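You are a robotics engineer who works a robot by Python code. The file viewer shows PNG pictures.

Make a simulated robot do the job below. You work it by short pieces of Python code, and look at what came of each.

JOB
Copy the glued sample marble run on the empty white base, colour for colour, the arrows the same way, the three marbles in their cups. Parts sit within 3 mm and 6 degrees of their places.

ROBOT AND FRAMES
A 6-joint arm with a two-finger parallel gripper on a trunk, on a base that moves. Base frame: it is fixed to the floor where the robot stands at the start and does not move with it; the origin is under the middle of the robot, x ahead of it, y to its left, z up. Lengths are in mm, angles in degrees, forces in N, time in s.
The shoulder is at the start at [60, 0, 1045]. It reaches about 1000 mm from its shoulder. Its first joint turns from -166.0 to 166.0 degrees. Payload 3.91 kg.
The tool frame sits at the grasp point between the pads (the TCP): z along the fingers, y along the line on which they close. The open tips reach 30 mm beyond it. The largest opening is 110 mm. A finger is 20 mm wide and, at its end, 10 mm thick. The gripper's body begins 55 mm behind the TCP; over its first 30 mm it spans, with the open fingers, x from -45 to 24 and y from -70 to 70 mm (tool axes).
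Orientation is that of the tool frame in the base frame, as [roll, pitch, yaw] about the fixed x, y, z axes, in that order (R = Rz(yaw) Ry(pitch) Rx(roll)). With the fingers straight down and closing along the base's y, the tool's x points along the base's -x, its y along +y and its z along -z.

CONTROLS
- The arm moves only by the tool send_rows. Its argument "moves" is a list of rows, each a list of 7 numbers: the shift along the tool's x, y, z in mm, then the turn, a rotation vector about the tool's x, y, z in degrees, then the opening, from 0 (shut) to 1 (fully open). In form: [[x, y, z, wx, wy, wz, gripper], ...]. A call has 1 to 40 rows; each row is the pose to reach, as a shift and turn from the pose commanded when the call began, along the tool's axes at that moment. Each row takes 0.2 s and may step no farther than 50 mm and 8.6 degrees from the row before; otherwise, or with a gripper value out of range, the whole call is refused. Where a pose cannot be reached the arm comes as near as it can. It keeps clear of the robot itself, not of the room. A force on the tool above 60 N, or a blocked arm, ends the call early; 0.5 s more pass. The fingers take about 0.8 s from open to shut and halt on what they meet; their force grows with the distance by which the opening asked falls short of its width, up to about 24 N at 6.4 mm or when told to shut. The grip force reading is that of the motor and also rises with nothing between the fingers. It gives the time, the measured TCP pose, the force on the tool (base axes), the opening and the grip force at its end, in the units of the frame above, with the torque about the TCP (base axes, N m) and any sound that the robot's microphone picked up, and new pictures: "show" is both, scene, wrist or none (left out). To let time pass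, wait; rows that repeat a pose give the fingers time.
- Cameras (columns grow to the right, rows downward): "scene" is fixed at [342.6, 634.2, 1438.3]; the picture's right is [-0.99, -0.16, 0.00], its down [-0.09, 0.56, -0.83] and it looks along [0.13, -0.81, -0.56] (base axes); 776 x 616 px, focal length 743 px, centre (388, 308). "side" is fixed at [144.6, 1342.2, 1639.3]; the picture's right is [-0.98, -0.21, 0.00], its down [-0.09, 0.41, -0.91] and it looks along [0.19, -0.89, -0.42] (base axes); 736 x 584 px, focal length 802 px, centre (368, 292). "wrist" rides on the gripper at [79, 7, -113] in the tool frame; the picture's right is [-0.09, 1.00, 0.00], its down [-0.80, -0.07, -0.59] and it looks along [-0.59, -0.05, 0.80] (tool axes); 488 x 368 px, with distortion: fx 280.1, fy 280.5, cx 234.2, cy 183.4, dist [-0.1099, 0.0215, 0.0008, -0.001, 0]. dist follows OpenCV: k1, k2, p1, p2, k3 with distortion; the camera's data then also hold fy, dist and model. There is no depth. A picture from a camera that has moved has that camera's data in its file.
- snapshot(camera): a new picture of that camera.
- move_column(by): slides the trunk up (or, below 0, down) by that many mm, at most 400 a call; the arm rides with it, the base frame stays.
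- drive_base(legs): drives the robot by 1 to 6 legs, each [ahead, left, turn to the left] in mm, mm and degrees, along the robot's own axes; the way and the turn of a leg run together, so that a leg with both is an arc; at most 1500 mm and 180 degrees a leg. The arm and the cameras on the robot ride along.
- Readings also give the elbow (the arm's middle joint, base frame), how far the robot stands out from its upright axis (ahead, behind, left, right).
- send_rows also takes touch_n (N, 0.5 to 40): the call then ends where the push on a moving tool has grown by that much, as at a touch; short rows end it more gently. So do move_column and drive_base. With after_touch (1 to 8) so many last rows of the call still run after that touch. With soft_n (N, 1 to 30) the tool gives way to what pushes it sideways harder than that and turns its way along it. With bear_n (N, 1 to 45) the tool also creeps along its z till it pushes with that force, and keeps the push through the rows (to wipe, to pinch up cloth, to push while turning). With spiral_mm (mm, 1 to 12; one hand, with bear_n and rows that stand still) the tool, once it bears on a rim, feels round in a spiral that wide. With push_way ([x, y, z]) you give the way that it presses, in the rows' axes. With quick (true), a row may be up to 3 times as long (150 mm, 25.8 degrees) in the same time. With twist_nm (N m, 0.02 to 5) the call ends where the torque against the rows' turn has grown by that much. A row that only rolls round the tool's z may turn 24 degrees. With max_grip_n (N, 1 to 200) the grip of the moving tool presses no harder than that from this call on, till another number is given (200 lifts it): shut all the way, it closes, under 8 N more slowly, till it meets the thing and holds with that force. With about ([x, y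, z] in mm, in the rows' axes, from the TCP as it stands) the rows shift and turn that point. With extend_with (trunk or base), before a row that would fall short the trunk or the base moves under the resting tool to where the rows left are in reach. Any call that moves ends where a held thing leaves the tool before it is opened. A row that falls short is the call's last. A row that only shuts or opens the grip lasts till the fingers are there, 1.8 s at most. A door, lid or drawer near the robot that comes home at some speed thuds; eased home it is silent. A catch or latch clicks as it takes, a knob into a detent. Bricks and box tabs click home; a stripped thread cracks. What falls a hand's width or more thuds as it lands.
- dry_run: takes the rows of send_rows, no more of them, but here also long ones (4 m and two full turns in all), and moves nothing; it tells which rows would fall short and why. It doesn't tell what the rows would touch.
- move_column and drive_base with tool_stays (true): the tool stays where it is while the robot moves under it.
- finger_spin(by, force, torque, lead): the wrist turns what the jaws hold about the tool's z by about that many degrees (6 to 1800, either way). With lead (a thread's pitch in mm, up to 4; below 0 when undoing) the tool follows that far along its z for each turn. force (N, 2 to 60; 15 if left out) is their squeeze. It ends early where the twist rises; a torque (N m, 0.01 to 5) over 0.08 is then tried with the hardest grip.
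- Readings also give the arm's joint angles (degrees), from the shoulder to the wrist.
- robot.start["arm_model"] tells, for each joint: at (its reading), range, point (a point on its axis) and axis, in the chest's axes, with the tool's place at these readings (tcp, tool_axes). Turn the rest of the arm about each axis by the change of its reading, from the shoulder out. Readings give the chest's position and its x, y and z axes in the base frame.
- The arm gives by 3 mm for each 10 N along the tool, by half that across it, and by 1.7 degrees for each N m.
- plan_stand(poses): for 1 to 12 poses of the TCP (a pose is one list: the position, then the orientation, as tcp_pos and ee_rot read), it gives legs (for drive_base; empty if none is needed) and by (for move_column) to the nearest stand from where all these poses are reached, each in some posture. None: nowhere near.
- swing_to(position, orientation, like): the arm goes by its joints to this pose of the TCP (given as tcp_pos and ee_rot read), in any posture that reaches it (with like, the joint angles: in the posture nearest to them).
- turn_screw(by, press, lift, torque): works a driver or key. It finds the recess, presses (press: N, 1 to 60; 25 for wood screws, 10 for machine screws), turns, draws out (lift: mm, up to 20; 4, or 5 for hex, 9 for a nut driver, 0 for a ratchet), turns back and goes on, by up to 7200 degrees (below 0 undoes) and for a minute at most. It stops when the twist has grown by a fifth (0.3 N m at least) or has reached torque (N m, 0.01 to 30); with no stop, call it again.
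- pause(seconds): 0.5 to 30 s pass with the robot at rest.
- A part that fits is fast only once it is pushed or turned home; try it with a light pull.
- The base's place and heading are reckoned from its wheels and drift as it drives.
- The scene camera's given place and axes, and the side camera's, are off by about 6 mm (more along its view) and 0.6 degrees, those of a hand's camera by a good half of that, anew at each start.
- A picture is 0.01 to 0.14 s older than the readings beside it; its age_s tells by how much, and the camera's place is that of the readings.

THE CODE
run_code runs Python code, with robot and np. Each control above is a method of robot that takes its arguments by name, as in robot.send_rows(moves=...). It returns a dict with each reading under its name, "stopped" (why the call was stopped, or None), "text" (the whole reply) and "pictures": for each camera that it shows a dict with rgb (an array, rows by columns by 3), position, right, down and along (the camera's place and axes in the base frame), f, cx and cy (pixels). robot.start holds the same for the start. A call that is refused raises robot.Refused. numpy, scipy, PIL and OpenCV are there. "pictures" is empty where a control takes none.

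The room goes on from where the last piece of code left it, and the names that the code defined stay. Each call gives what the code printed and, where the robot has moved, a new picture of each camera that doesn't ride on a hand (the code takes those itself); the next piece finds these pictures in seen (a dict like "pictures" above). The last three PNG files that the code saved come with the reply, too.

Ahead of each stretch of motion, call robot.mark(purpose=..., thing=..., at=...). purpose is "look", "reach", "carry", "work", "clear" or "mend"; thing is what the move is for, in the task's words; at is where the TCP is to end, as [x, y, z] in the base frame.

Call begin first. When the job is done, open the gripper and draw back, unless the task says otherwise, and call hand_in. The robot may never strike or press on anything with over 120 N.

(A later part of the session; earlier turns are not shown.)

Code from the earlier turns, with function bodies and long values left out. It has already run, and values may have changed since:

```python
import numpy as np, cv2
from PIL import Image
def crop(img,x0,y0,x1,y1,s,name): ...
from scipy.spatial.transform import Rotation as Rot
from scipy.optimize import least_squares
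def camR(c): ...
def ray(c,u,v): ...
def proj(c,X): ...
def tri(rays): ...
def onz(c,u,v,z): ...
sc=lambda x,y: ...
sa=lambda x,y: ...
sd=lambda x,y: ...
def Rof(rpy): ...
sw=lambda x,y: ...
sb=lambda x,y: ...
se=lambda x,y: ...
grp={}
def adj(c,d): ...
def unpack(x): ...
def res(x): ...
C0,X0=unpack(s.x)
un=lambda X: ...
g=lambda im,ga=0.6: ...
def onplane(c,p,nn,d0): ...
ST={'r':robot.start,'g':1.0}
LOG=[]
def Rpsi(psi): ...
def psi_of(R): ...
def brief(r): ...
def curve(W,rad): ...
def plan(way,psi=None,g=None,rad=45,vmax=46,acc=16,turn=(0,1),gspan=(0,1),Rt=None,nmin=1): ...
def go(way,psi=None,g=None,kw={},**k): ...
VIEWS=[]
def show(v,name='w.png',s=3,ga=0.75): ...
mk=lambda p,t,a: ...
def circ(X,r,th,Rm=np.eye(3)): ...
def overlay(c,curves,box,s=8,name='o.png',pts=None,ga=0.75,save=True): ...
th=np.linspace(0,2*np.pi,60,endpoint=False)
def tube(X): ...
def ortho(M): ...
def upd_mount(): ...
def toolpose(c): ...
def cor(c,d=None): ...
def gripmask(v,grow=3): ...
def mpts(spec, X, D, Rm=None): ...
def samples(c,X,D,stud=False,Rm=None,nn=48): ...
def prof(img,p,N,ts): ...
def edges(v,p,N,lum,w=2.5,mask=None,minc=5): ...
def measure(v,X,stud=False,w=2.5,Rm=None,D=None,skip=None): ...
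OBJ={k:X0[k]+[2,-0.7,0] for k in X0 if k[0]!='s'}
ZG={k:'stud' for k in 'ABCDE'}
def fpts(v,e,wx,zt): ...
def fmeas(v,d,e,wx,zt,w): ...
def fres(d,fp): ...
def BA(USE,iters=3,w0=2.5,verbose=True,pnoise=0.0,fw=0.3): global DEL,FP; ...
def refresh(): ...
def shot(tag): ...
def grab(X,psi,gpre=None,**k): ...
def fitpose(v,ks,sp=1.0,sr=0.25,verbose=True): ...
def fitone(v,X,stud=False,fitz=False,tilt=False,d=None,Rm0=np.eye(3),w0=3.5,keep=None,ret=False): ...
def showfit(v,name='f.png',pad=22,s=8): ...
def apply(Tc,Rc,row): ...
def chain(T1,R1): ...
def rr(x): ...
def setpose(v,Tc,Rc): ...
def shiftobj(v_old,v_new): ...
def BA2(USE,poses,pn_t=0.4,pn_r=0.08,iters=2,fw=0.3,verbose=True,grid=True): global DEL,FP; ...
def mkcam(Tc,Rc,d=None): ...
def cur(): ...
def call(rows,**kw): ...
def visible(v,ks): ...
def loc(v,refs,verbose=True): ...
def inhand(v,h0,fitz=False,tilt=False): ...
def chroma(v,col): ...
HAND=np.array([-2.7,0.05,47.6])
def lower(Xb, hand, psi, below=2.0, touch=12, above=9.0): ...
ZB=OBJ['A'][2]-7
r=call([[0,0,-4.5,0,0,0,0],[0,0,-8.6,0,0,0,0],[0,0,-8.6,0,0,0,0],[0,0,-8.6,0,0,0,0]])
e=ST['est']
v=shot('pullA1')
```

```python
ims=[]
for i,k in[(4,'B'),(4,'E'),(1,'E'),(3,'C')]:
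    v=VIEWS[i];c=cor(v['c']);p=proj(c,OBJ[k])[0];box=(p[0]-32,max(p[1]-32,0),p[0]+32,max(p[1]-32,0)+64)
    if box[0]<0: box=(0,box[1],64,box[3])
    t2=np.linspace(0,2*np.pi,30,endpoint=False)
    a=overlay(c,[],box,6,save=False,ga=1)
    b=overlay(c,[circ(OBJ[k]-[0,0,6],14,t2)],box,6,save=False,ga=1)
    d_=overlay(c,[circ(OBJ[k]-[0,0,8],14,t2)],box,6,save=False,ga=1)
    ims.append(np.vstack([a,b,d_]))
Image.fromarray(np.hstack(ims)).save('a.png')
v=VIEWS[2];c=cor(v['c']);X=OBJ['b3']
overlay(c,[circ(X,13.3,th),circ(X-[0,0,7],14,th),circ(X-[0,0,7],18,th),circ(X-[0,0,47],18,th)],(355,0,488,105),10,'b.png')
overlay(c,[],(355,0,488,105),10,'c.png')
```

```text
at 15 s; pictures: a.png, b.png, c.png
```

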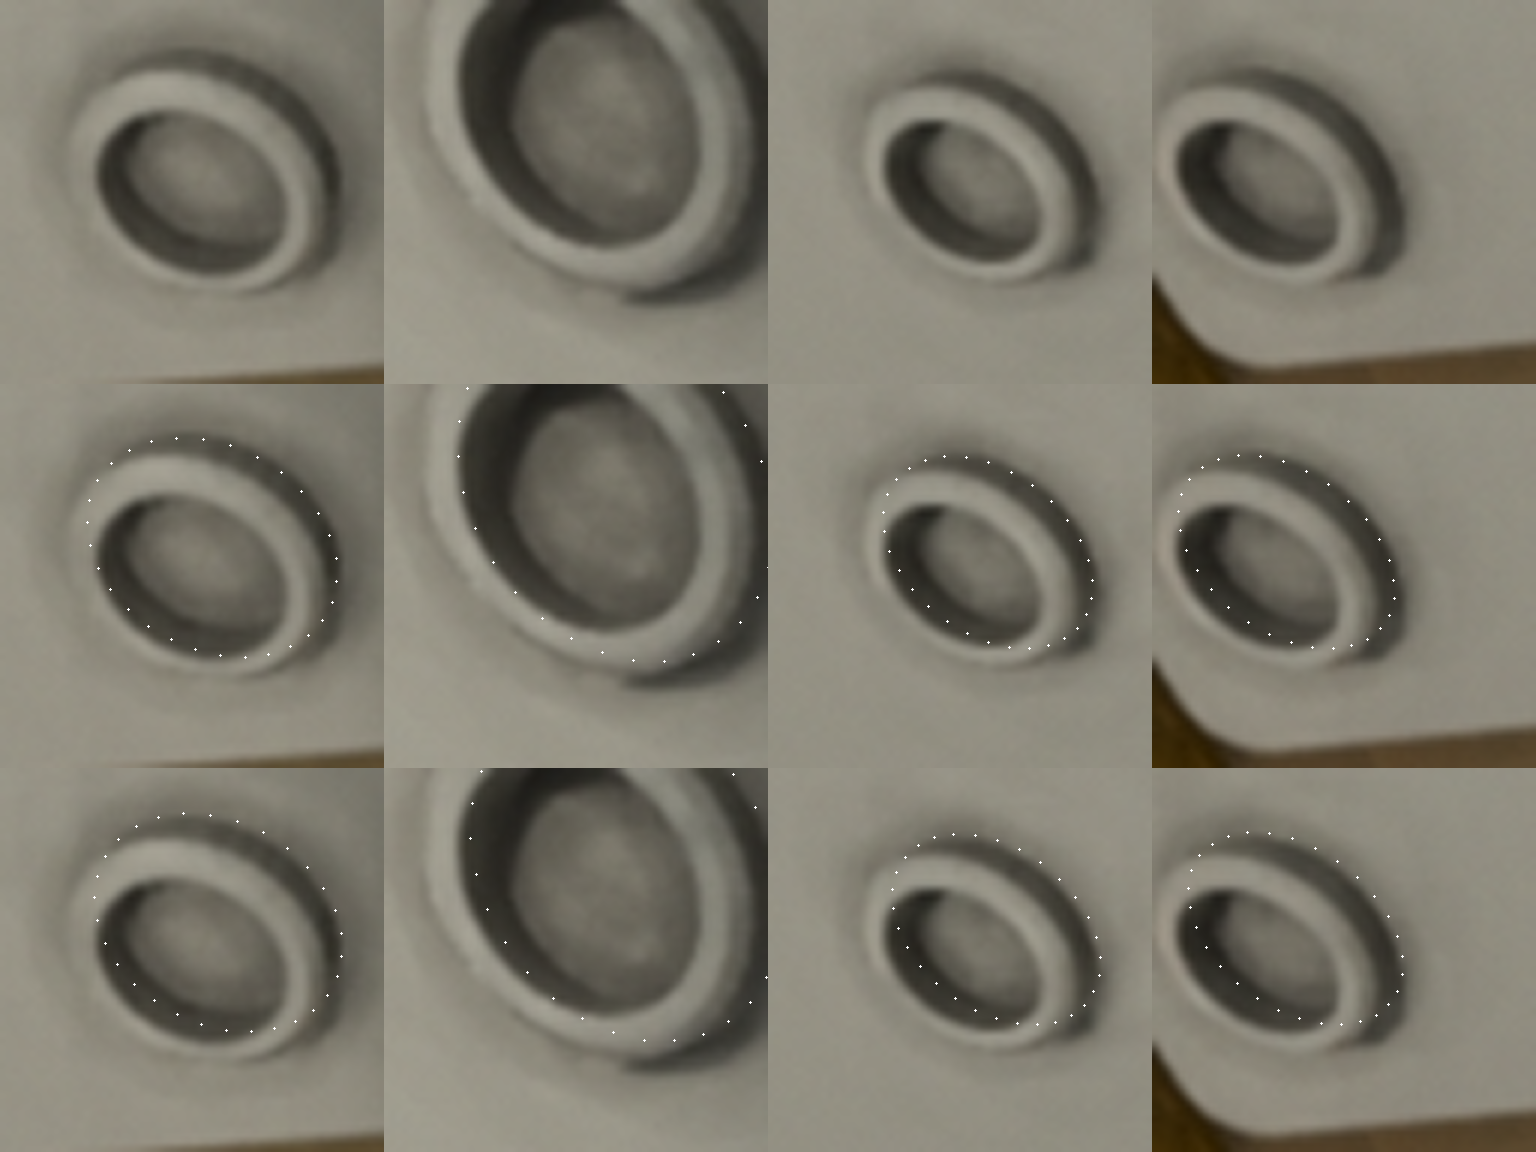

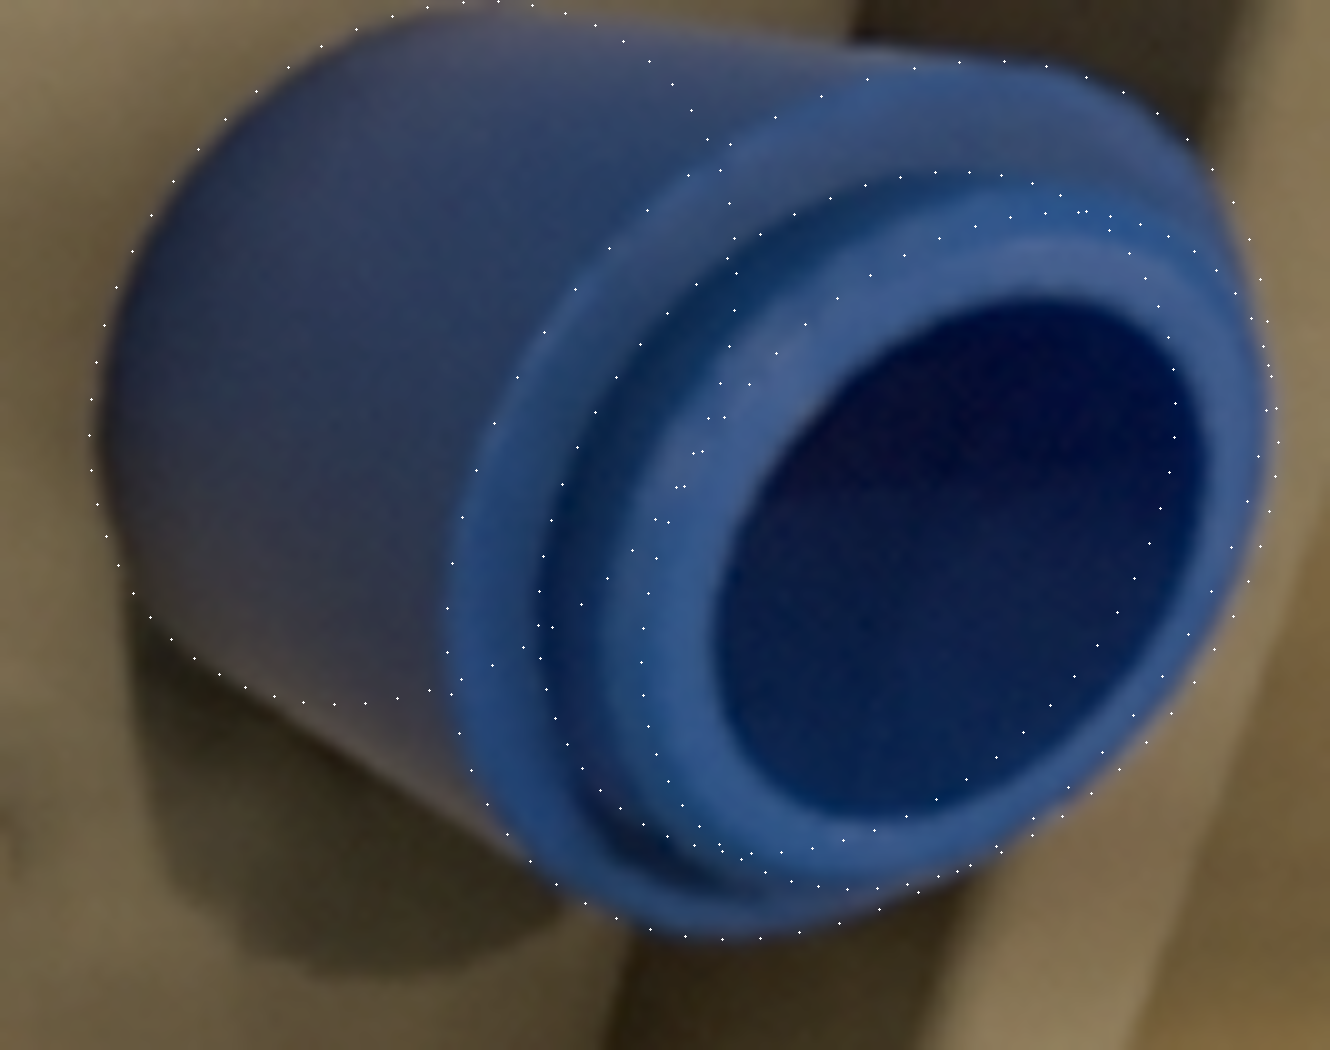

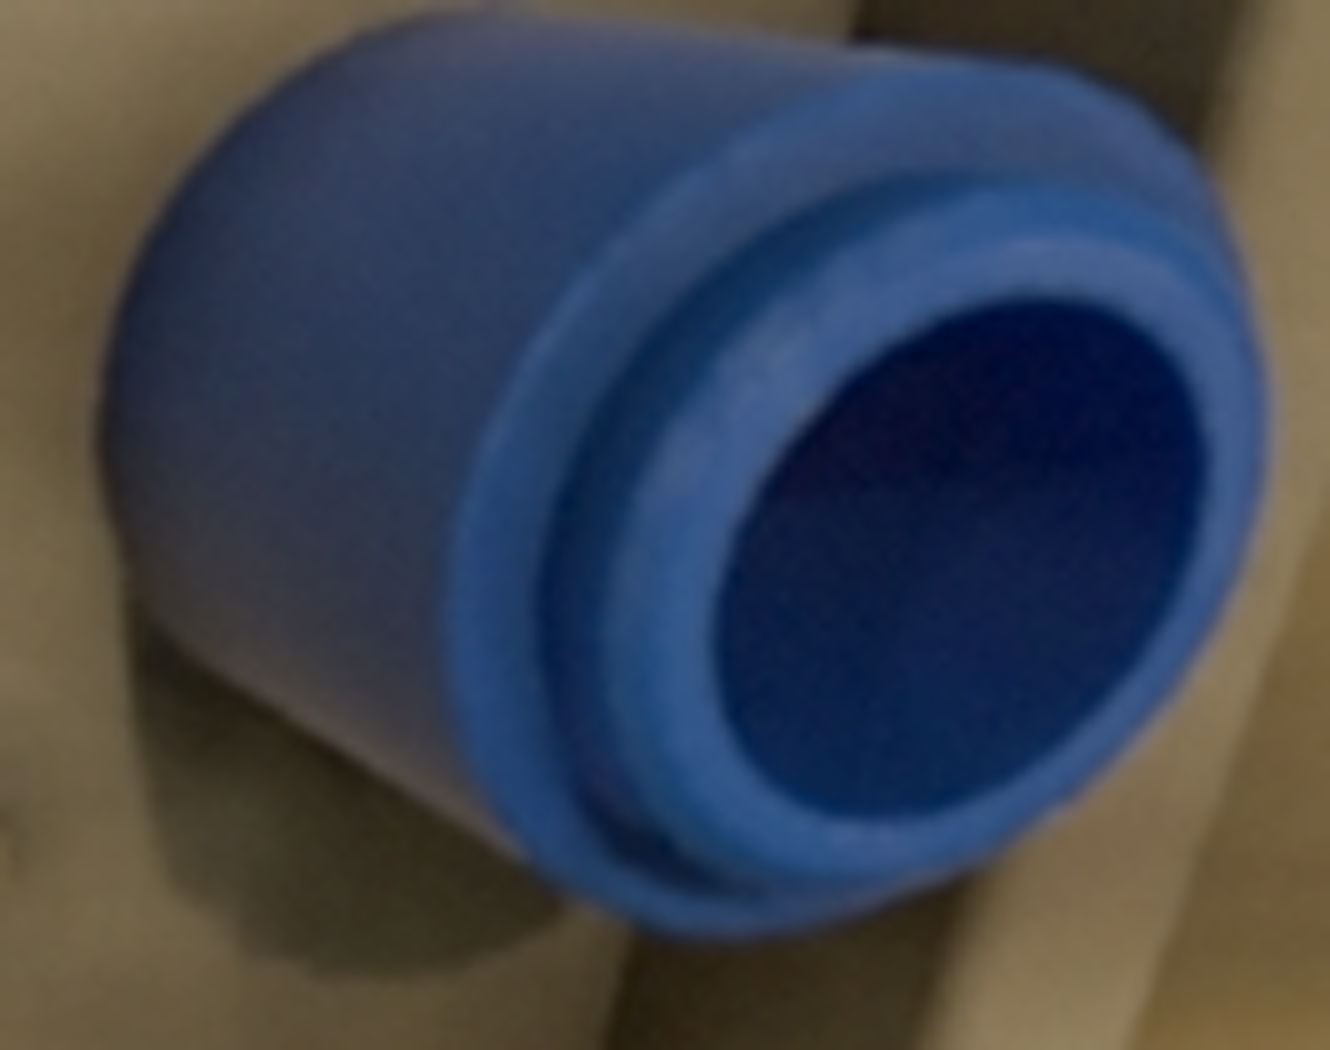

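```python
mk('work','blue tube',[609.3,-274,852])
r=call([[0,0,z,0,0,0,0] for z in(3,7,11,14,14)])
e=ST['est']=(LOG[-2][6]-[0,0,14],ST['est'][1]);v=shot('pressA1b');loc(v,['B','C','D','E','g3','g2','r2']);ST['est']=e;inhand(v,[-2.7,0,1.0],fitz=1.5)
```

```text
t 15.7 tcp [607.6, -274.0, 850.9] rot [179.9, 0.4, 159.2] F [-1.5, 1.8, 26.2] M [-0.08, 0.03, -0.13] open 34.0 ff 23.5 stop None
    cam-pose [ 608.75 -273.39  850.45] est [ 608.18 -273.69  850.68] rot diff [-0.1  -0.36  0.24]
pose fix [-0.08  0.46  0.11 -0.03 -0.01 -0.  ] med before 1.16 after 0.97 [('B', 15), ('E', 11)]
  located [ 609.32 -273.23  845.  ] psi -20.64 tilt [-0.07 -0.24] moved est by [0.01 0.76 5.26]
  in hand top [-2.95  0.04  0.32] bottom [-2.950e+00  4.000e-02  4.691e+01] 41 0.14
at 16 s; pictures: scene, side
```

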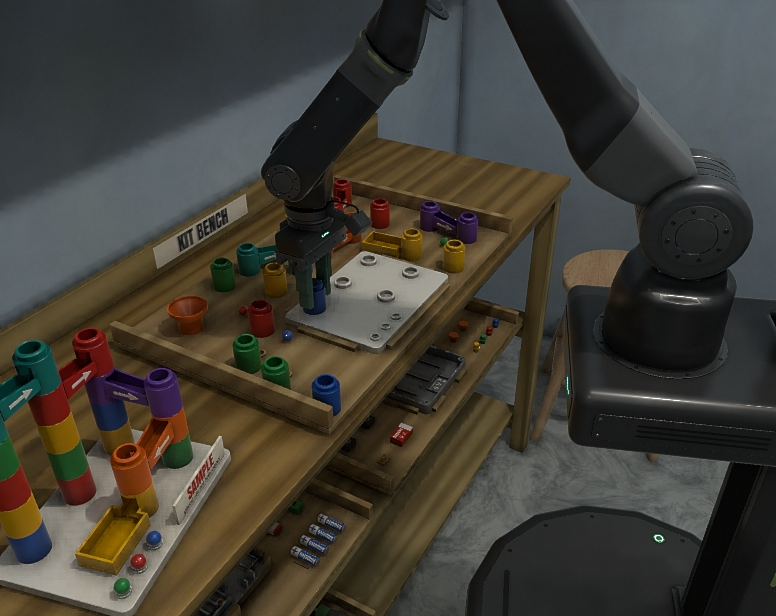

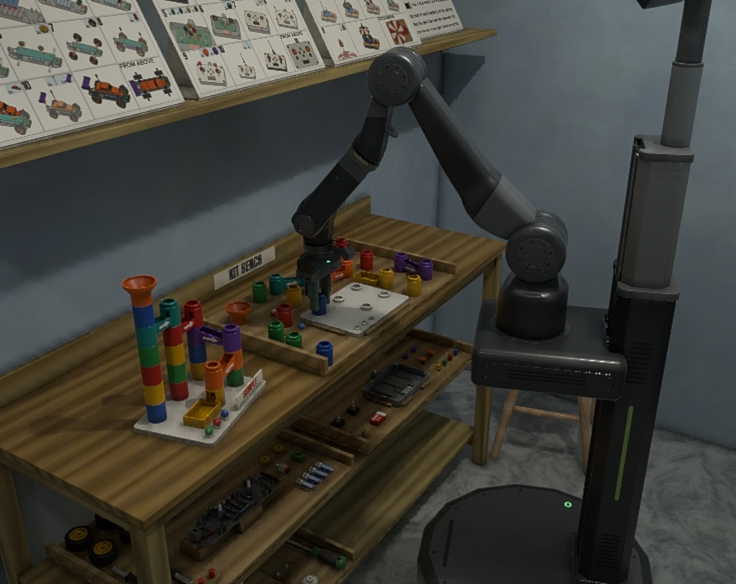

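```python
VIEWS[-1]['bad']=True
ST['est']=(np.array([609.3,-274.,839.74]),ST['est'][1])
mk('work','blue tube',[609.3,-274,852.6])
r=call([[0,0,-z,0,0,0,0] for z in(6,11,13,13,13)])
e=ST['est'];v=shot('pullA1b');loc(v,['B','C','D','E','g3','g2','r2']);inhand(v,[-2.7,0,0.3],fitz=1.5)
```

```text
t 16.8 tcp [607.8, -274.5, 852.6] rot [179.9, 0.0, 159.3] F [-0.7, 0.5, -0.2] M [0.01, 0.02, 0.02] open 33.8 ff 22.6 stop None
    mean force: [0.32, -0.39, 0.08]
    cam-pose [ 608.58 -274.68  852.11] est [ 609.29 -273.99  852.74] rot diff [-0.12  0.1   0.13]
pose fix [ 0.09 -0.59 -0.26  0.   -0.03 -0.01] med before 0.84 after 0.13 [('B', 48), ('C', 25), ('E', 37)]
  located [ 608.71 -274.86  852.72] psi -20.58 tilt [-0.05 -0.02] moved est by [-0.58 -0.87 -0.02]
  in hand top [-3.1   0.06  0.04] bottom [-3.1   0.06 46.63] 41 0.17
at 17 s; pictures: scene, side
```

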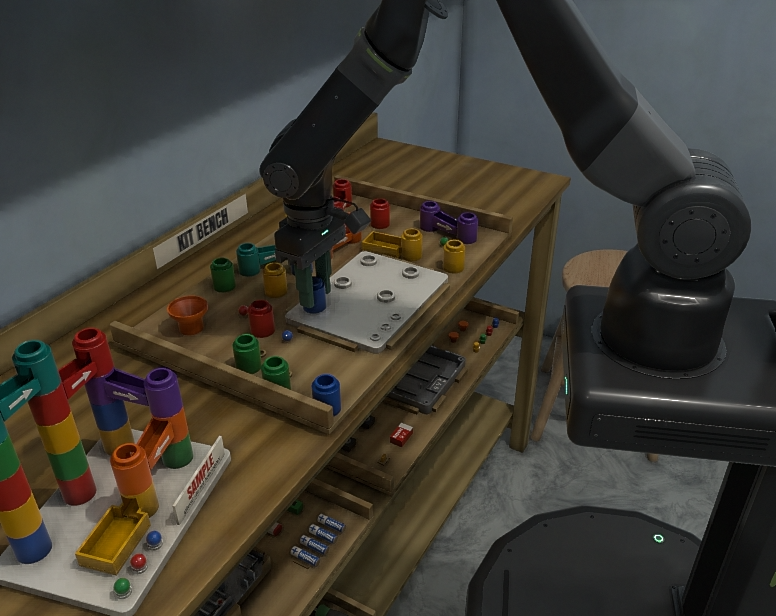

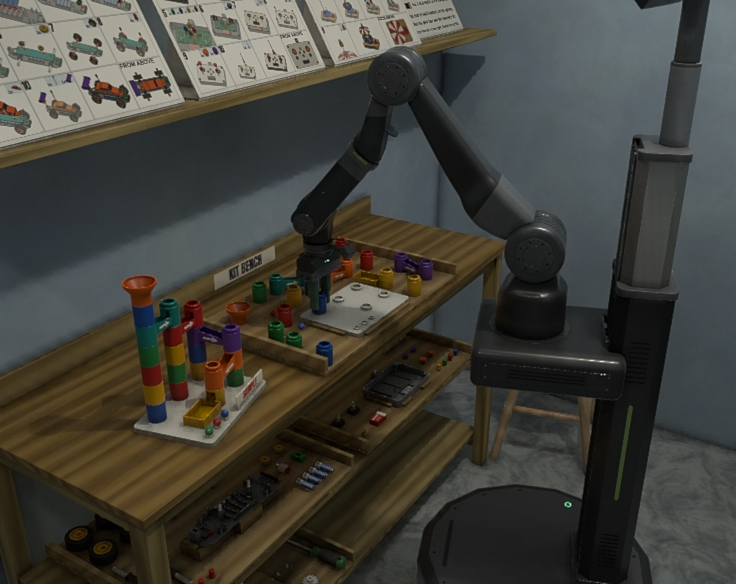

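```python
def rel(X,psi=None,g=None):
    T0,R0=cur();Rt=R0 if psi is None else Rpsi(psi)
    return list(R0.T@(np.array(X)-T0))+list(Rot.from_matrix(R0.T@Rt).as_rotvec(degrees=True))+[ST['g'] if g is None else g]
mk('carry','blue tube',[608.95,-273.9,850.2])
X=[608.95,-273.95,850.0];call([rel(X,-20.5),rel(X,-20.5)])
GO=52/110
def release(thing,g=GO):
    mk('clear',thing,cur()[0]);return call([[0,0,0,0,0,0,g]])
release('blue tube')
def fetch(thing,Xg,psi,zup,via=[],g=GO,close=0.,turn=(0.12,0.8),rad=30,zdown=None,**k):
    T0,_=cur();Xg=np.array(Xg,float);mk('reach',thing,Xg)
    way=[[T0[0],T0[1],zup]]+via+[[Xg[0],Xg[1],zup if zdown is None else zdown],Xg]
    rows,pp=plan(way,psi,g,rad=rad,turn=turn,gspan=(0.2,0.6),**k)
    if close is not None: rows.append(rows[-1][:6]+[close])
    return call(rows)
ZT=OBJ['b3'][2]
fetch('red tube',[*OBJ['r2'][:2],ZT+0.5],-20.5,915,rad=28)
OBJ['A1']=np.r_[OBJ['A'][:2],850.5];ZG['A1']='L1'
v=shot('held_r2');loc(v,['B','g3','g2','b3']);show(v);inhand(v,[0,0,0.5],fitz=1.0);showfit(v)
```

```text
t 17.3 tcp [607.8, -273.7, 850.4] rot [179.9, 0.0, 159.3] F [0.2, 0.1, -0.6] M [-0.03, -0.01, 0.02] open 33.8 ff 22.8 stop None
    cam-pose [ 608.16 -274.28  849.62] est [ 608.95 -273.95  850.  ] rot diff [-0.01 -0.01  0.13]
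t 18.1 tcp [608.4, -272.7, 849.9] rot [179.9, -0.1, 159.3] F [-0.1, -0.4, -0.4] M [0.02, 0.01, 0.03] open 52.2 ff 0.1 stop None
    mean force: [-0.11, -0.13, 0.73]
    cam-pose [ 609.3  -273.51  849.34] est [ 608.95 -273.95  850.  ] rot diff [-0.02  0.12  0.  ]
t 21.0 tcp [675.5, -222.3, 839.3] rot [180.0, -0.1, 159.3] F [0.0, 0.8, 1.6] M [0.04, -0.02, -0.01] open 35.3 ff 24.4 stop None
    cam-pose [ 676.47 -222.39  838.54] est [ 677.89 -222.76  839.87] rot diff [-0.04  0.18  0.05]
pose fix [ 0.32 -0.23 -0.37  0.01  0.07 -0.  ] med before 0.47 after 0.16 [('g2', 111)]
  located [ 676.67 -222.65  839.49] psi -20.52 tilt [-0.01  0.16] moved est by [-1.22  0.11 -0.38]
  in hand top [-1.4   0.07  1.  ] bottom [-1.4   0.07 47.59] 55 0.2
at 21 s; pictures: scene, side, w.png, f.png
```

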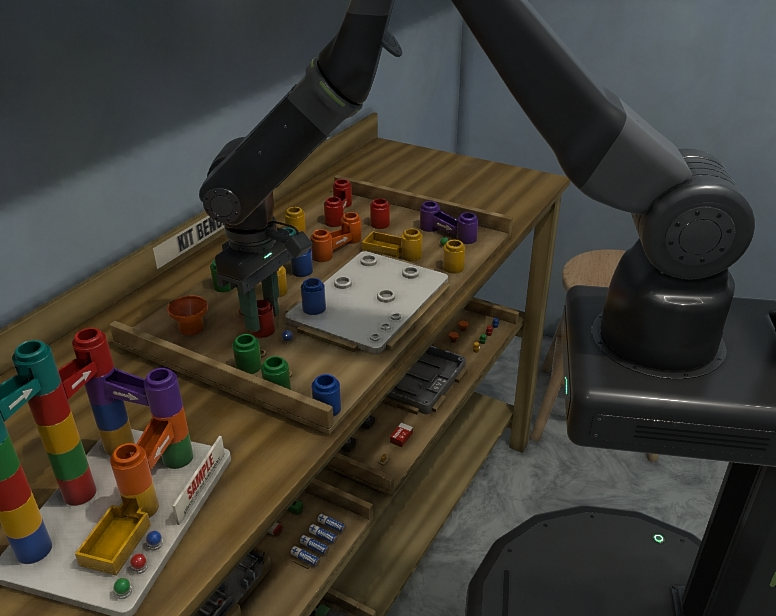

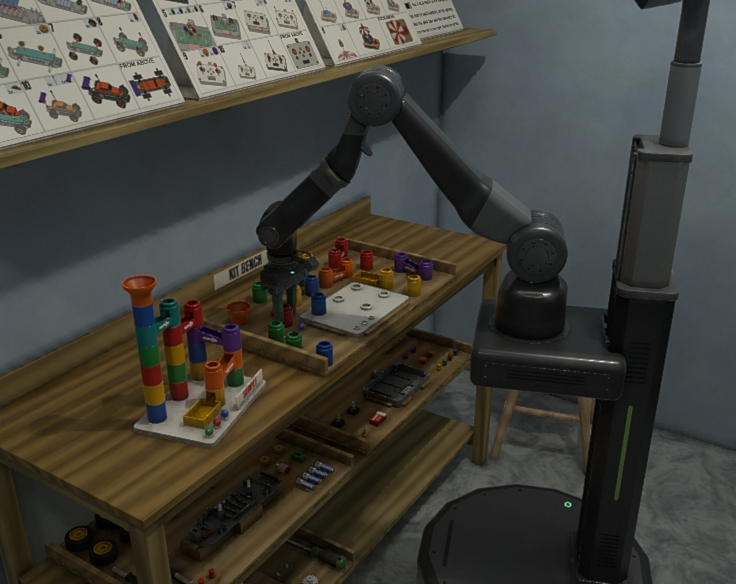

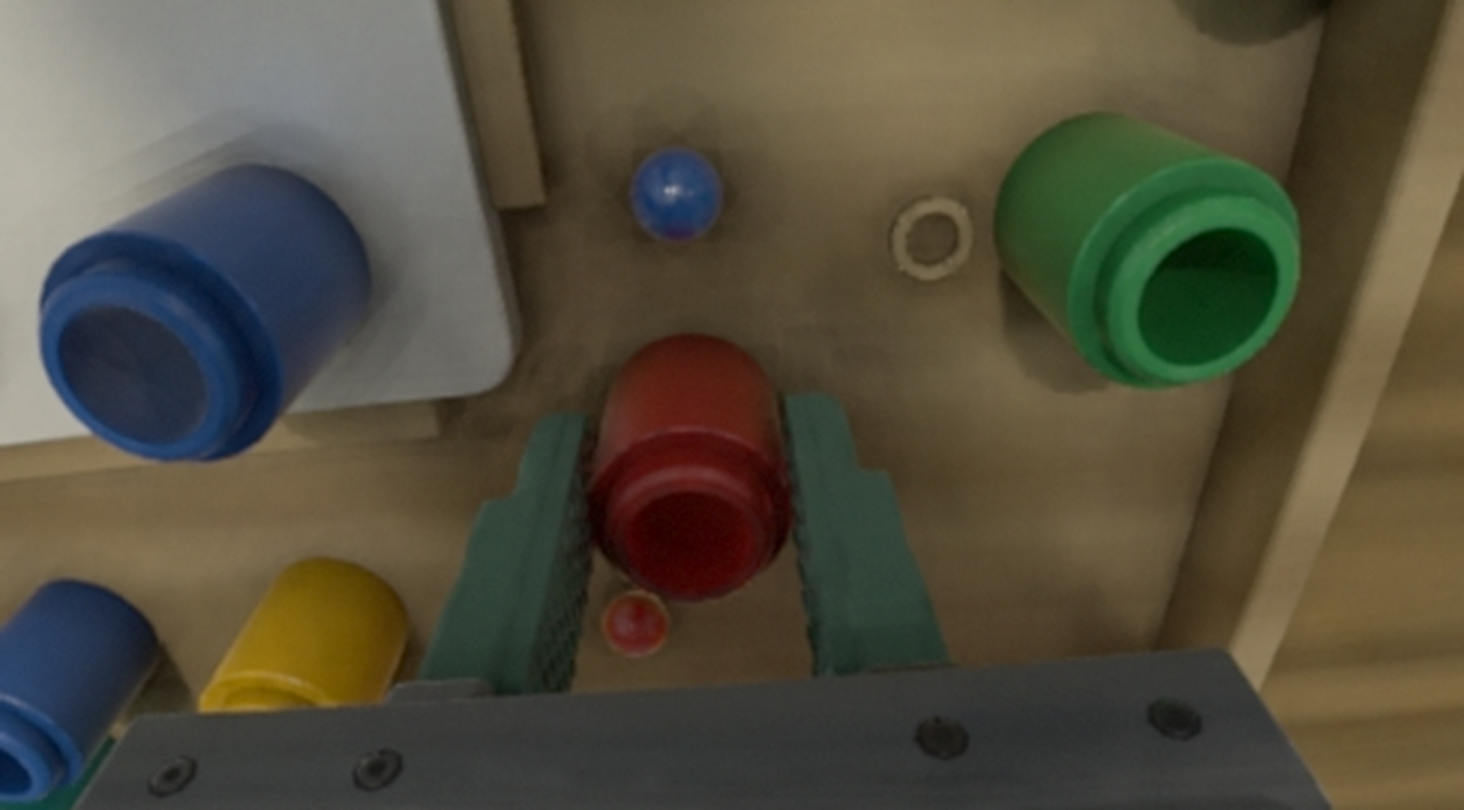

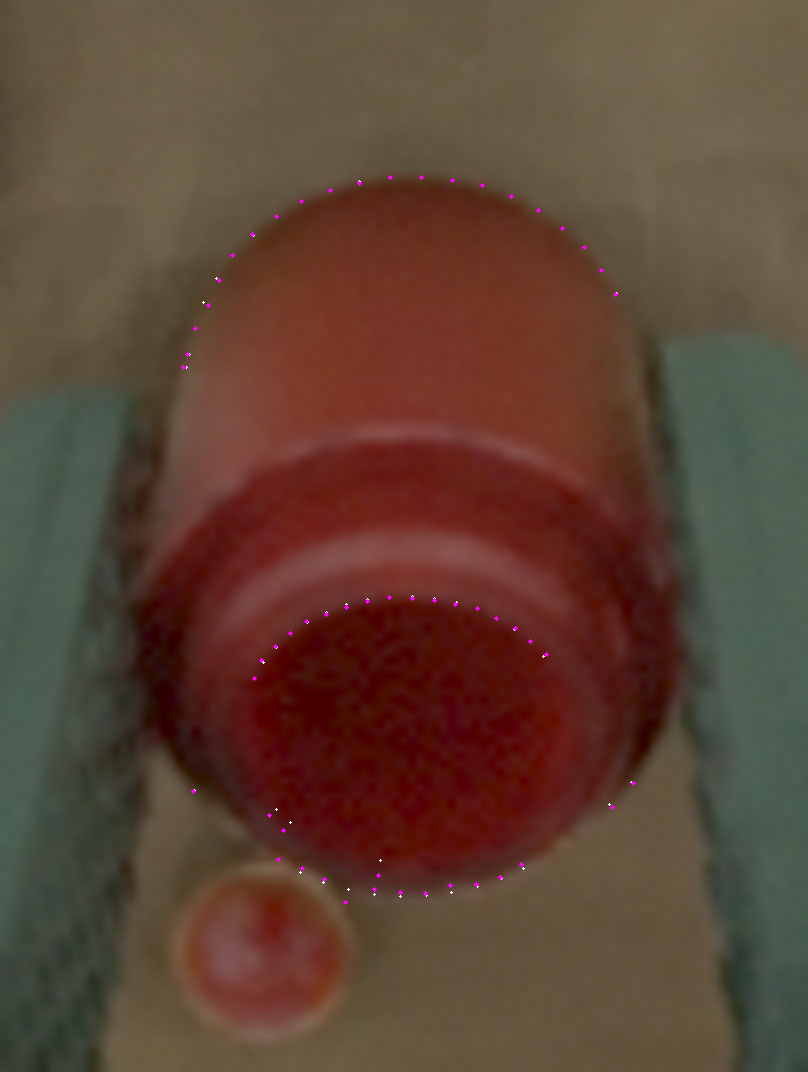

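```python
v=VIEWS[-1]
x,nq,m=fitone(v,OBJ['A1'],fitz=1);print('A1',x.round(2),nq,m,'off',(x[:2]-OBJ['A'][:2]).round(2))
def fitball(v,X,Rm=8.,fitr=True,w0=4):
    c=cor(v['c']);x=np.r_[X[:2],Rm];t=np.linspace(0,2*np.pi,32,endpoint=False)
    if 'mask' not in v: v['mask']=gripmask(v)
    def pts_(x):
        C=np.r_[x[:2],X[2]];d=C-c['position'];L=np.linalg.norm(d);d/=L;a=np.cross(d,[0,0,1.]);a/=np.linalg.norm(a);b=np.cross(d,a)
        rr=x[2]*np.sqrt(1-(x[2]/L)**2);return C-d*x[2]**2/L+rr*(np.outer(np.cos(t),a)+np.outer(np.sin(t),b))
    for it in range(4):
        p=proj(c,pts_(x));N=p-p.mean(0);N/=np.linalg.norm(N,axis=1)[:,None]
        q,ok=edges(v,p,N,np.zeros(len(p),bool),w0 if it==0 else 2,v['mask'])
        f=lambda y:np.r_[np.sum((proj(c,pts_(y))-q)*N,1)[ok]/.4,(y[2]-Rm)/(1 if fitr else .01)]
        s=least_squares(f,x,loss='cauchy');x=s.x
    v['last']=(c,pts_(x),q[ok]);return np.r_[x[:2],X[2]].round(2),round(x[2],2),int(ok.sum()),round(float(np.median(abs(s.fun))*.4),2)
ZBEN=ZT-47
for i,k in[(0,'mB'),(1,'mB'),(3,'mB'),(4,'mB'),(len(VIEWS)-1,'mB'),(len(VIEWS)-1,'mR'),(0,'mG')]:
    print(i,k,fitball(VIEWS[i],np.r_[X0[k][:2]+[1,0],ZBEN+8]))
top,HAND=inhand(v,[-1.2,0,0.5])
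def carry(thing,Xb,hand,psi,zup,via=[],gap=8,turn=(0.15,0.85),rad=28,boss=6.5,**k):
    T0,_=cur();Tg=np.array(Xb,float)-Rpsi(psi)@hand;mk('carry',thing,Tg)
    return go([[T0[0],T0[1],zup]]+via+[[Tg[0],Tg[1],max(zup,Tg[2]+boss+gap+15)],[Tg[0],Tg[1],Tg[2]+boss+gap]],psi=psi,rad=rad,turn=turn,**k)
ZB=803.9
carry('red tube',[*OBJ['B'][:2],ZB],HAND,-20.5,925)
v=shot('hovB1');loc(v,['C','D','E','A1']);show(v)
```

```text
A1 [ 612.15 -275.27  850.75    0.     -0.  ] 113 0.4 off [ 0.3  -0.38]
0 mB (array([ 634.8 , -205.24,  800.37]), np.float64(7.5), 17, 0.07)
1 mB (array([ 634.71, -205.12,  800.37]), np.float64(7.47), 32, 0.12)
3 mB (array([ 634.76, -204.85,  800.37]), np.float64(7.32), 32, 0.17)
4 mB (array([ 634.44, -205.15,  800.37]), np.float64(7.37), 32, 0.13)
9 mB (array([ 634.84, -204.92,  800.37]), np.float64(7.73), 32, 0.2)
9 mR (array([ 717.8 , -257.25,  800.37]), np.float64(7.56), 32, 0.23)
0 mG (array([ 438.51, -520.03,  800.37]), np.float64(7.52), 27, 0.11)
  in hand top [-1.14  0.09  0.5 ] bottom [-1.15  0.08 47.1 ] 55 0.18
t 23.4 tcp [583.9, -350.0, 866.0] rot [-179.9, 0.0, 159.4] F [0.2, 0.3, -0.6] M [-0.02, 0.0, 0.05] open 34.8 ff 24.0 stop None
    cam-pose [ 583.39 -349.77  864.44] est [ 582.86 -349.59  865.5 ] rot diff [ 0.04 -0.02  0.05]
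pose fix [ 0.12  0.18  0.05  0.   -0.11 -0.08] med before 0.46 after 0.17 [('C', 48), ('D', 31), ('A1', 98)]
  located [ 583.33 -349.45  865.07] psi -20.44 tilt [ 0.02 -0.12] moved est by [ 0.47  0.14 -0.43]
at 23 s; pictures: scene, side, w.png
```

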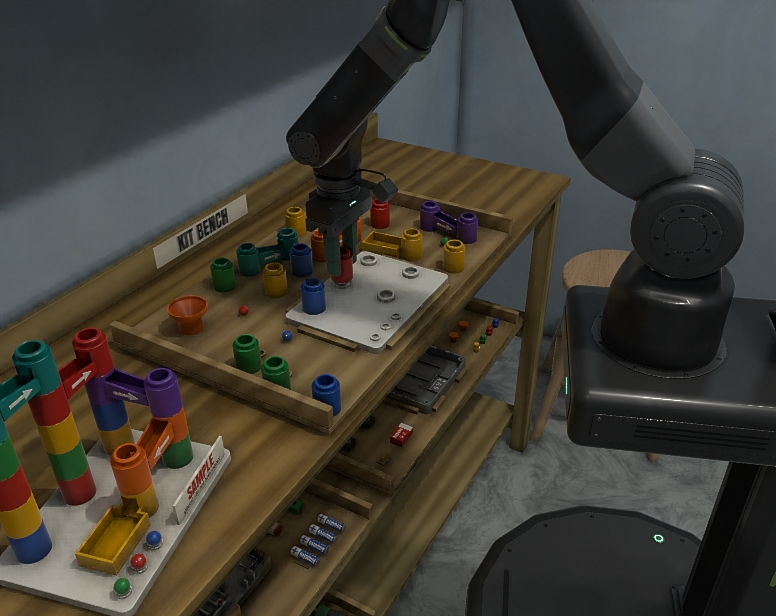

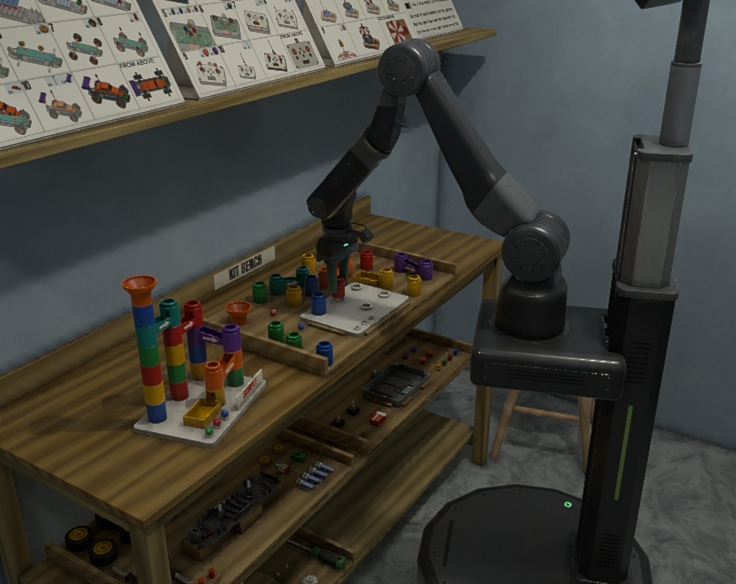

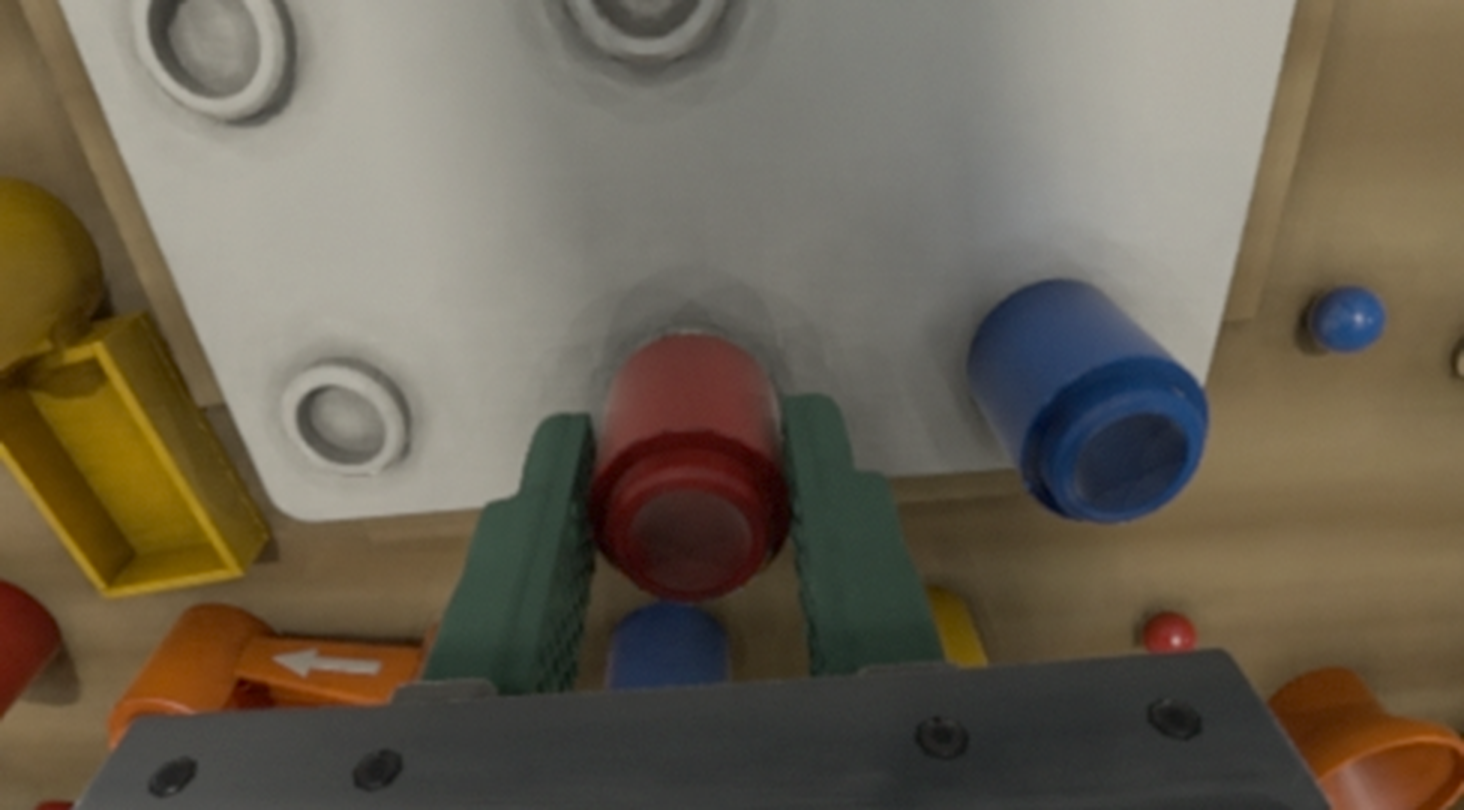

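```python
def lower(Xb,hand,psi,below=0.8,touch=5,above=8.):
    Rt=Rpsi(psi);Tg=np.array(Xb)-Rt@hand;T0,R0=cur();rows=[];rv=Rot.from_matrix(R0.T@Rt).as_rotvec(degrees=True)
    n1=max(2,int(np.ceil((T0[2]-Tg[2]-above)/4.5)))
    zs=list(np.linspace(T0[2],Tg[2]+above,n1+1)[1:])+list(np.linspace(Tg[2]+above,Tg[2]-below,4)[1:])
    for j,z in enumerate(zs):
        f=min(1,(j+1)/max(1,n1-.5));X=np.r_[T0[:2]+(Tg[:2]-T0[:2])*f,z];rows.append(list(R0.T@(X-T0))+list(rv*f)+[ST['g']])
    print('  seat tcp',Tg.round(2));r=call(rows,touch_n=touch);return r,Tg
def seat(tag,Xb,hand,psi,refs,**k):
    r,Tg=lower(Xb,hand,psi,**k);v=shot('down'+tag);Tf,Rf=loc(v,refs)
    Xn=Tf+Rf@hand;print('  part foot off by',(Xn-Xb).round(2))
    return (abs(Xn[2]-Xb[2])<1.8 and np.linalg.norm(Xn[:2]-Xb[:2])<1.8 and r['stopped'] is None),Xn
OBJ['A1']=np.array([612.1,-275.2,850.7])
ok,Xn=seat('B1',np.r_[OBJ['B'][:2],ZB],HAND,-20.5,['C','D','E','A1'])
if ok:
    OBJ['B1']=np.r_[Xn[:2],850.7];release('red tube')
    fetch('yellow tube',[*OBJ['y1'][:2],ZT+0.5],-20.5,915)
    v=shot('held_y1');loc(v,['tray','D','E','C']);show(v);top,HAND=inhand(v,[0,0,0.5],fitz=0.5);showfit(v)
```

```text
seat tcp [ 582.86 -349.59  851.  ]
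t 24.7 tcp [581.9, -348.3, 852.4] rot [-180.0, 0.0, 159.4] F [0.0, -0.2, 2.7] M [0.02, 0.04, -0.01] open 34.8 ff 23.9 stop None
    cam-pose [ 583.86 -350.49  851.35] est [ 582.86 -349.59  850.2 ] rot diff [ 0.03 -0.03 -0.01]
pose fix [ 0.77  0.09 -0.82 -0.06 -0.07  0.03] med before 0.58 after 0.18 [('C', 48), ('D', 33), ('A1', 101)]
  located [ 582.81 -349.66  851.67] psi -20.52 tilt [-0.05 -0.08] moved est by [-0.05 -0.07  1.48]
  part foot off by [ 0.03 -0.06  0.68]
t 25.2 tcp [583.4, -349.5, 850.3] rot [-180.0, -0.1, 159.4] F [-0.4, -0.1, -0.4] M [0.01, -0.02, -0.01] open 51.5 ff 0.1 stop None
    mean force: [-0.16, -0.75, 1.9]
    cam-pose [ 582.2  -348.82  847.5 ] est [ 582.81 -349.66  851.67] rot diff [0.05 0.11 0.06]
t 28.7 tcp [416.2, -447.2, 839.1] rot [179.9, -0.1, 159.4] F [1.8, 0.2, 1.7] M [0.02, -0.07, 0.02] open 35.5 ff 24.0 stop None
    cam-pose [ 415.85 -446.87  838.12] est [ 415.61 -446.82  839.87] rot diff [-0.06  0.05 -0.01]
pose fix [-0.08 -0.11  0.19 -0.02  0.01  0.06] med before 0.27 after 0.06 [('D', 48), ('E', 48)]
  located [ 415.72 -447.01  838.78] psi -20.56 tilt [-0.05  0.04] moved est by [ 0.1  -0.19 -1.09]
  in hand top [0.46 0.16 0.48] bottom [ 0.46  0.16 47.08] 73 0.25
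at 29 s; pictures: scene, side, w.png, f.png
```

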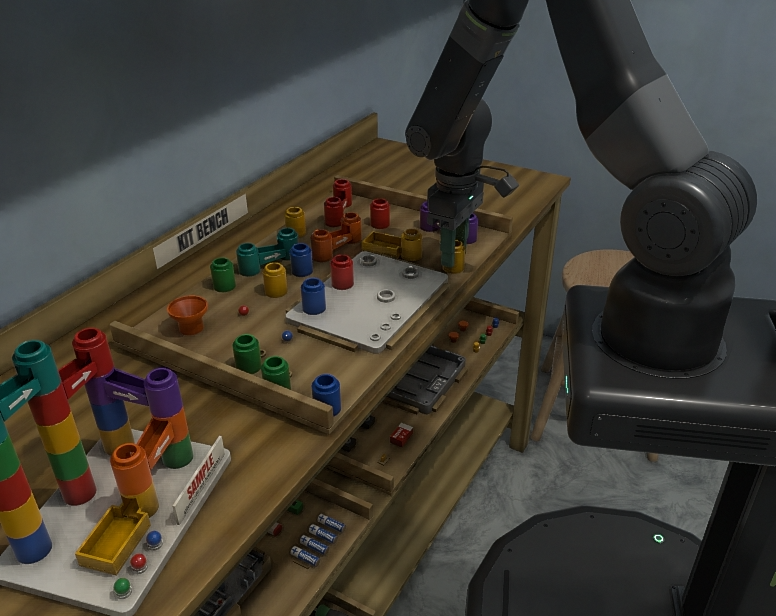

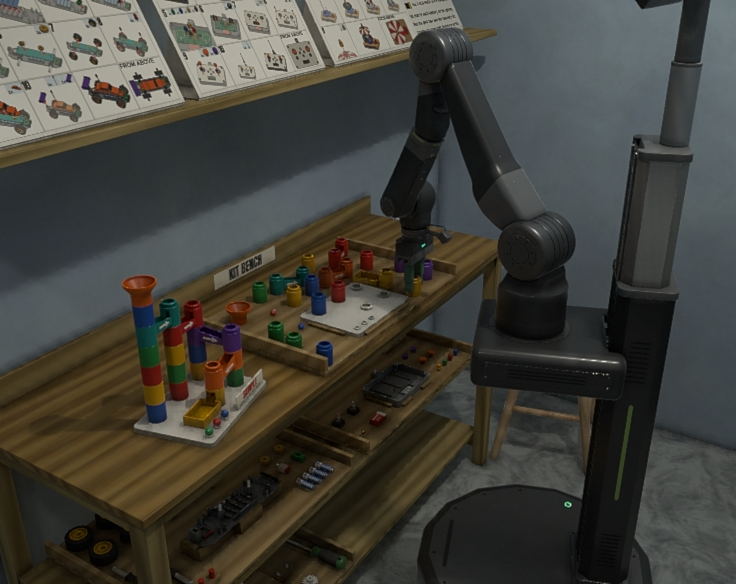

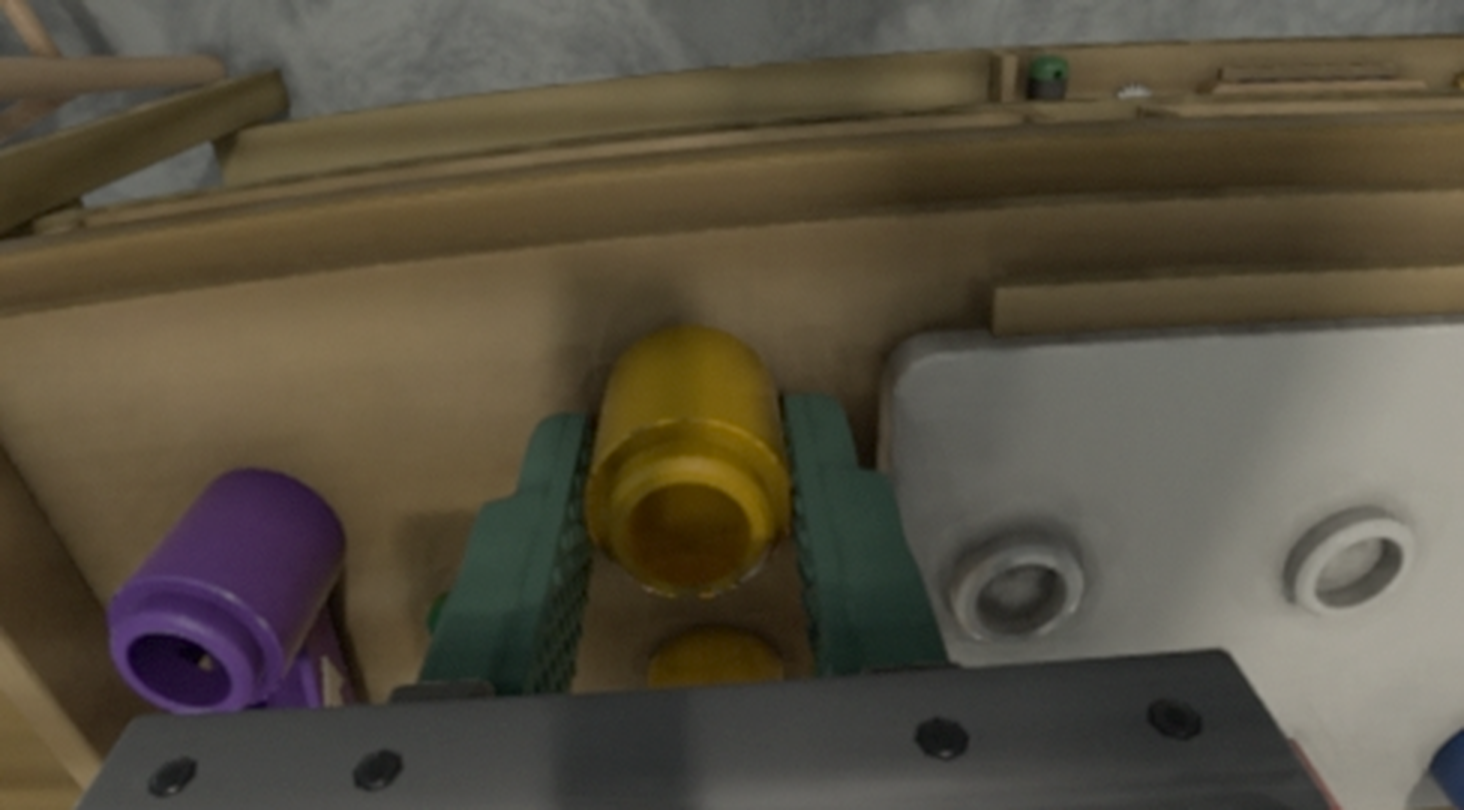

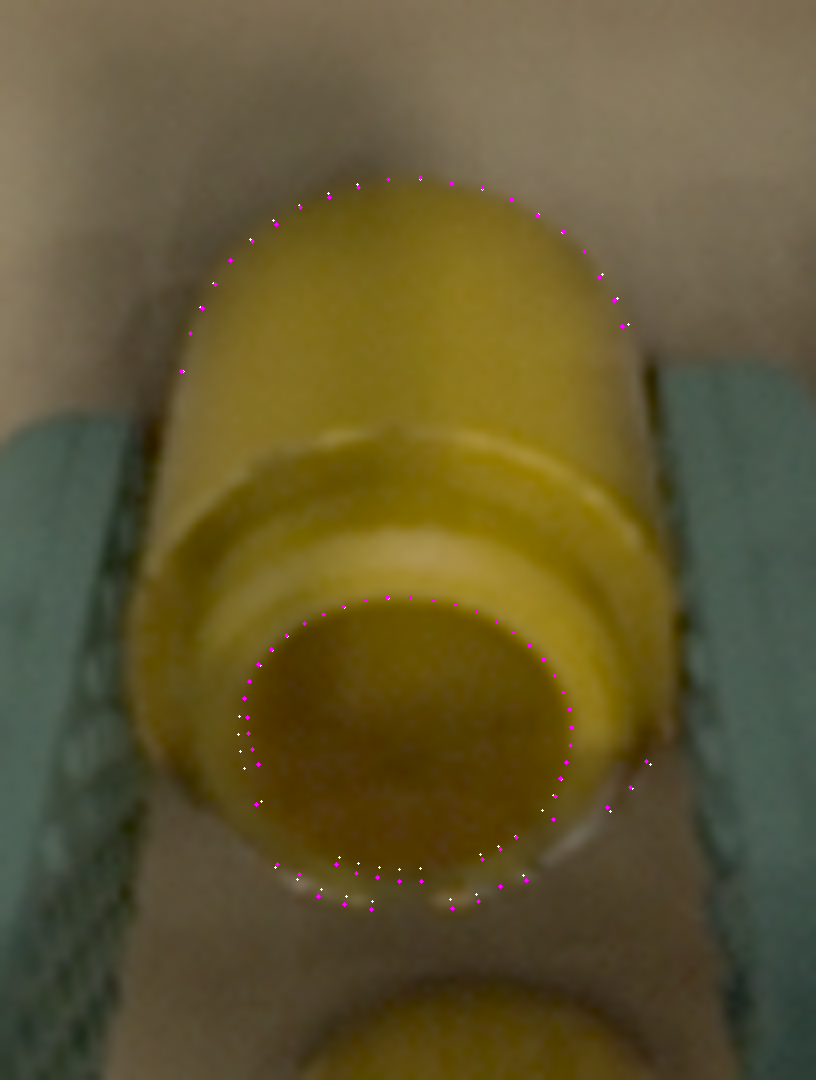

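```python
def seat(tag,Xb,hand,psi,refs,**k):
    r,Tg=lower(Xb,hand,psi,**k);e=ST['est'];v=shot('down'+tag);Tf,Rf=loc(v,refs)
    ST['est']=(np.r_[ST['est'][0][:2],e[0][2]],ST['est'][1])
    Xn=Tf+Rf@hand;print('  part foot off by',(Xn-Xb).round(2))
    return (abs(Xn[2]-Xb[2])<1.8 and np.linalg.norm(Xn[:2]-Xb[:2])<1.8 and r['stopped'] is None),Xn
def held(v,ztop=None):
    Tt,Rt=v['fit'];ztop=ZT if ztop is None else ztop
    return inhand(v,[0,0,Tt[2]-ztop+0.25])[1]
def addref(v,k,fitz=False,w0=5):
    X=OBJ[k].copy()
    if k in X0 and grp[k]=='top': X[2]=ZT
    x,nq,m=fitone(v,X,fitz=fitz,w0=w0);print('  ',k,x[:3].round(2),nq,m,'moved',(x[:3]-X).round(1));return x[:3],nq,m
for k in X0:
    if k[0]!='s' and grp[k]=='top' and k not in['b2','b3','g2','g3','y1','r2']: OBJ[k]=np.r_[X0[k][:2]+[0.5,0.3],ZT]
v=VIEWS[-1];HAND=held(v)
OBJ['purE']=addref(v,'purE')[0];OBJ['tray']=addref(VIEWS[0],'tray')[0]
ZB=804.2
carry('yellow tube',[*OBJ['C'][:2],ZB],HAND,-20.5,915)
v=shot('hovC1');loc(v,['D','E','A1','B1']);show(v)
for k in['B1','r1','tray']: addref(v,k)
```

```text
in hand top [ 0.89  0.17 -0.34] bottom [ 0.89  0.17 46.26] 71 0.27
   purE [ 400.73 -550.09  839.37] 94 0.17 moved [-0.6  1.5 -0. ]
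   tray [ 490.65 -475.48  839.37] 113 0.24 moved [ 0.3  1.1 -0. ]
t 31.0 tcp [557.5, -425.0, 864.6] rot [180.0, -0.3, 159.5] F [-0.3, -0.6, -0.7] M [0.04, 0.0, 0.0] open 35.5 ff 24.0 stop None
    cam-pose [ 556.56 -424.96  864.76] est [ 556.76 -425.34  864.96] rot diff [-0.02  0.1  -0.05]
pose fix [ 0.01  0.4  -0.46 -0.05 -0.01 -0.01] med before 0.98 after 0.26 [('B1', 78)]
  located [ 556.85 -424.67  865.33] psi -20.46 tilt [-0.06  0.04] moved est by [0.09 0.67 0.37]
   B1 [ 584.03 -349.96  850.7 ] 89 0.38 moved [ 0.  0. -0.]
   r1 [ 564.78 -582.75  839.37] 66 0.2 moved [ 0.4 -0.7  0. ]
   tray [ 490.37 -476.03  839.37] 108 0.16 moved [-0.3 -0.5  0. ]
at 31 s; pictures: scene, side, w.png
```

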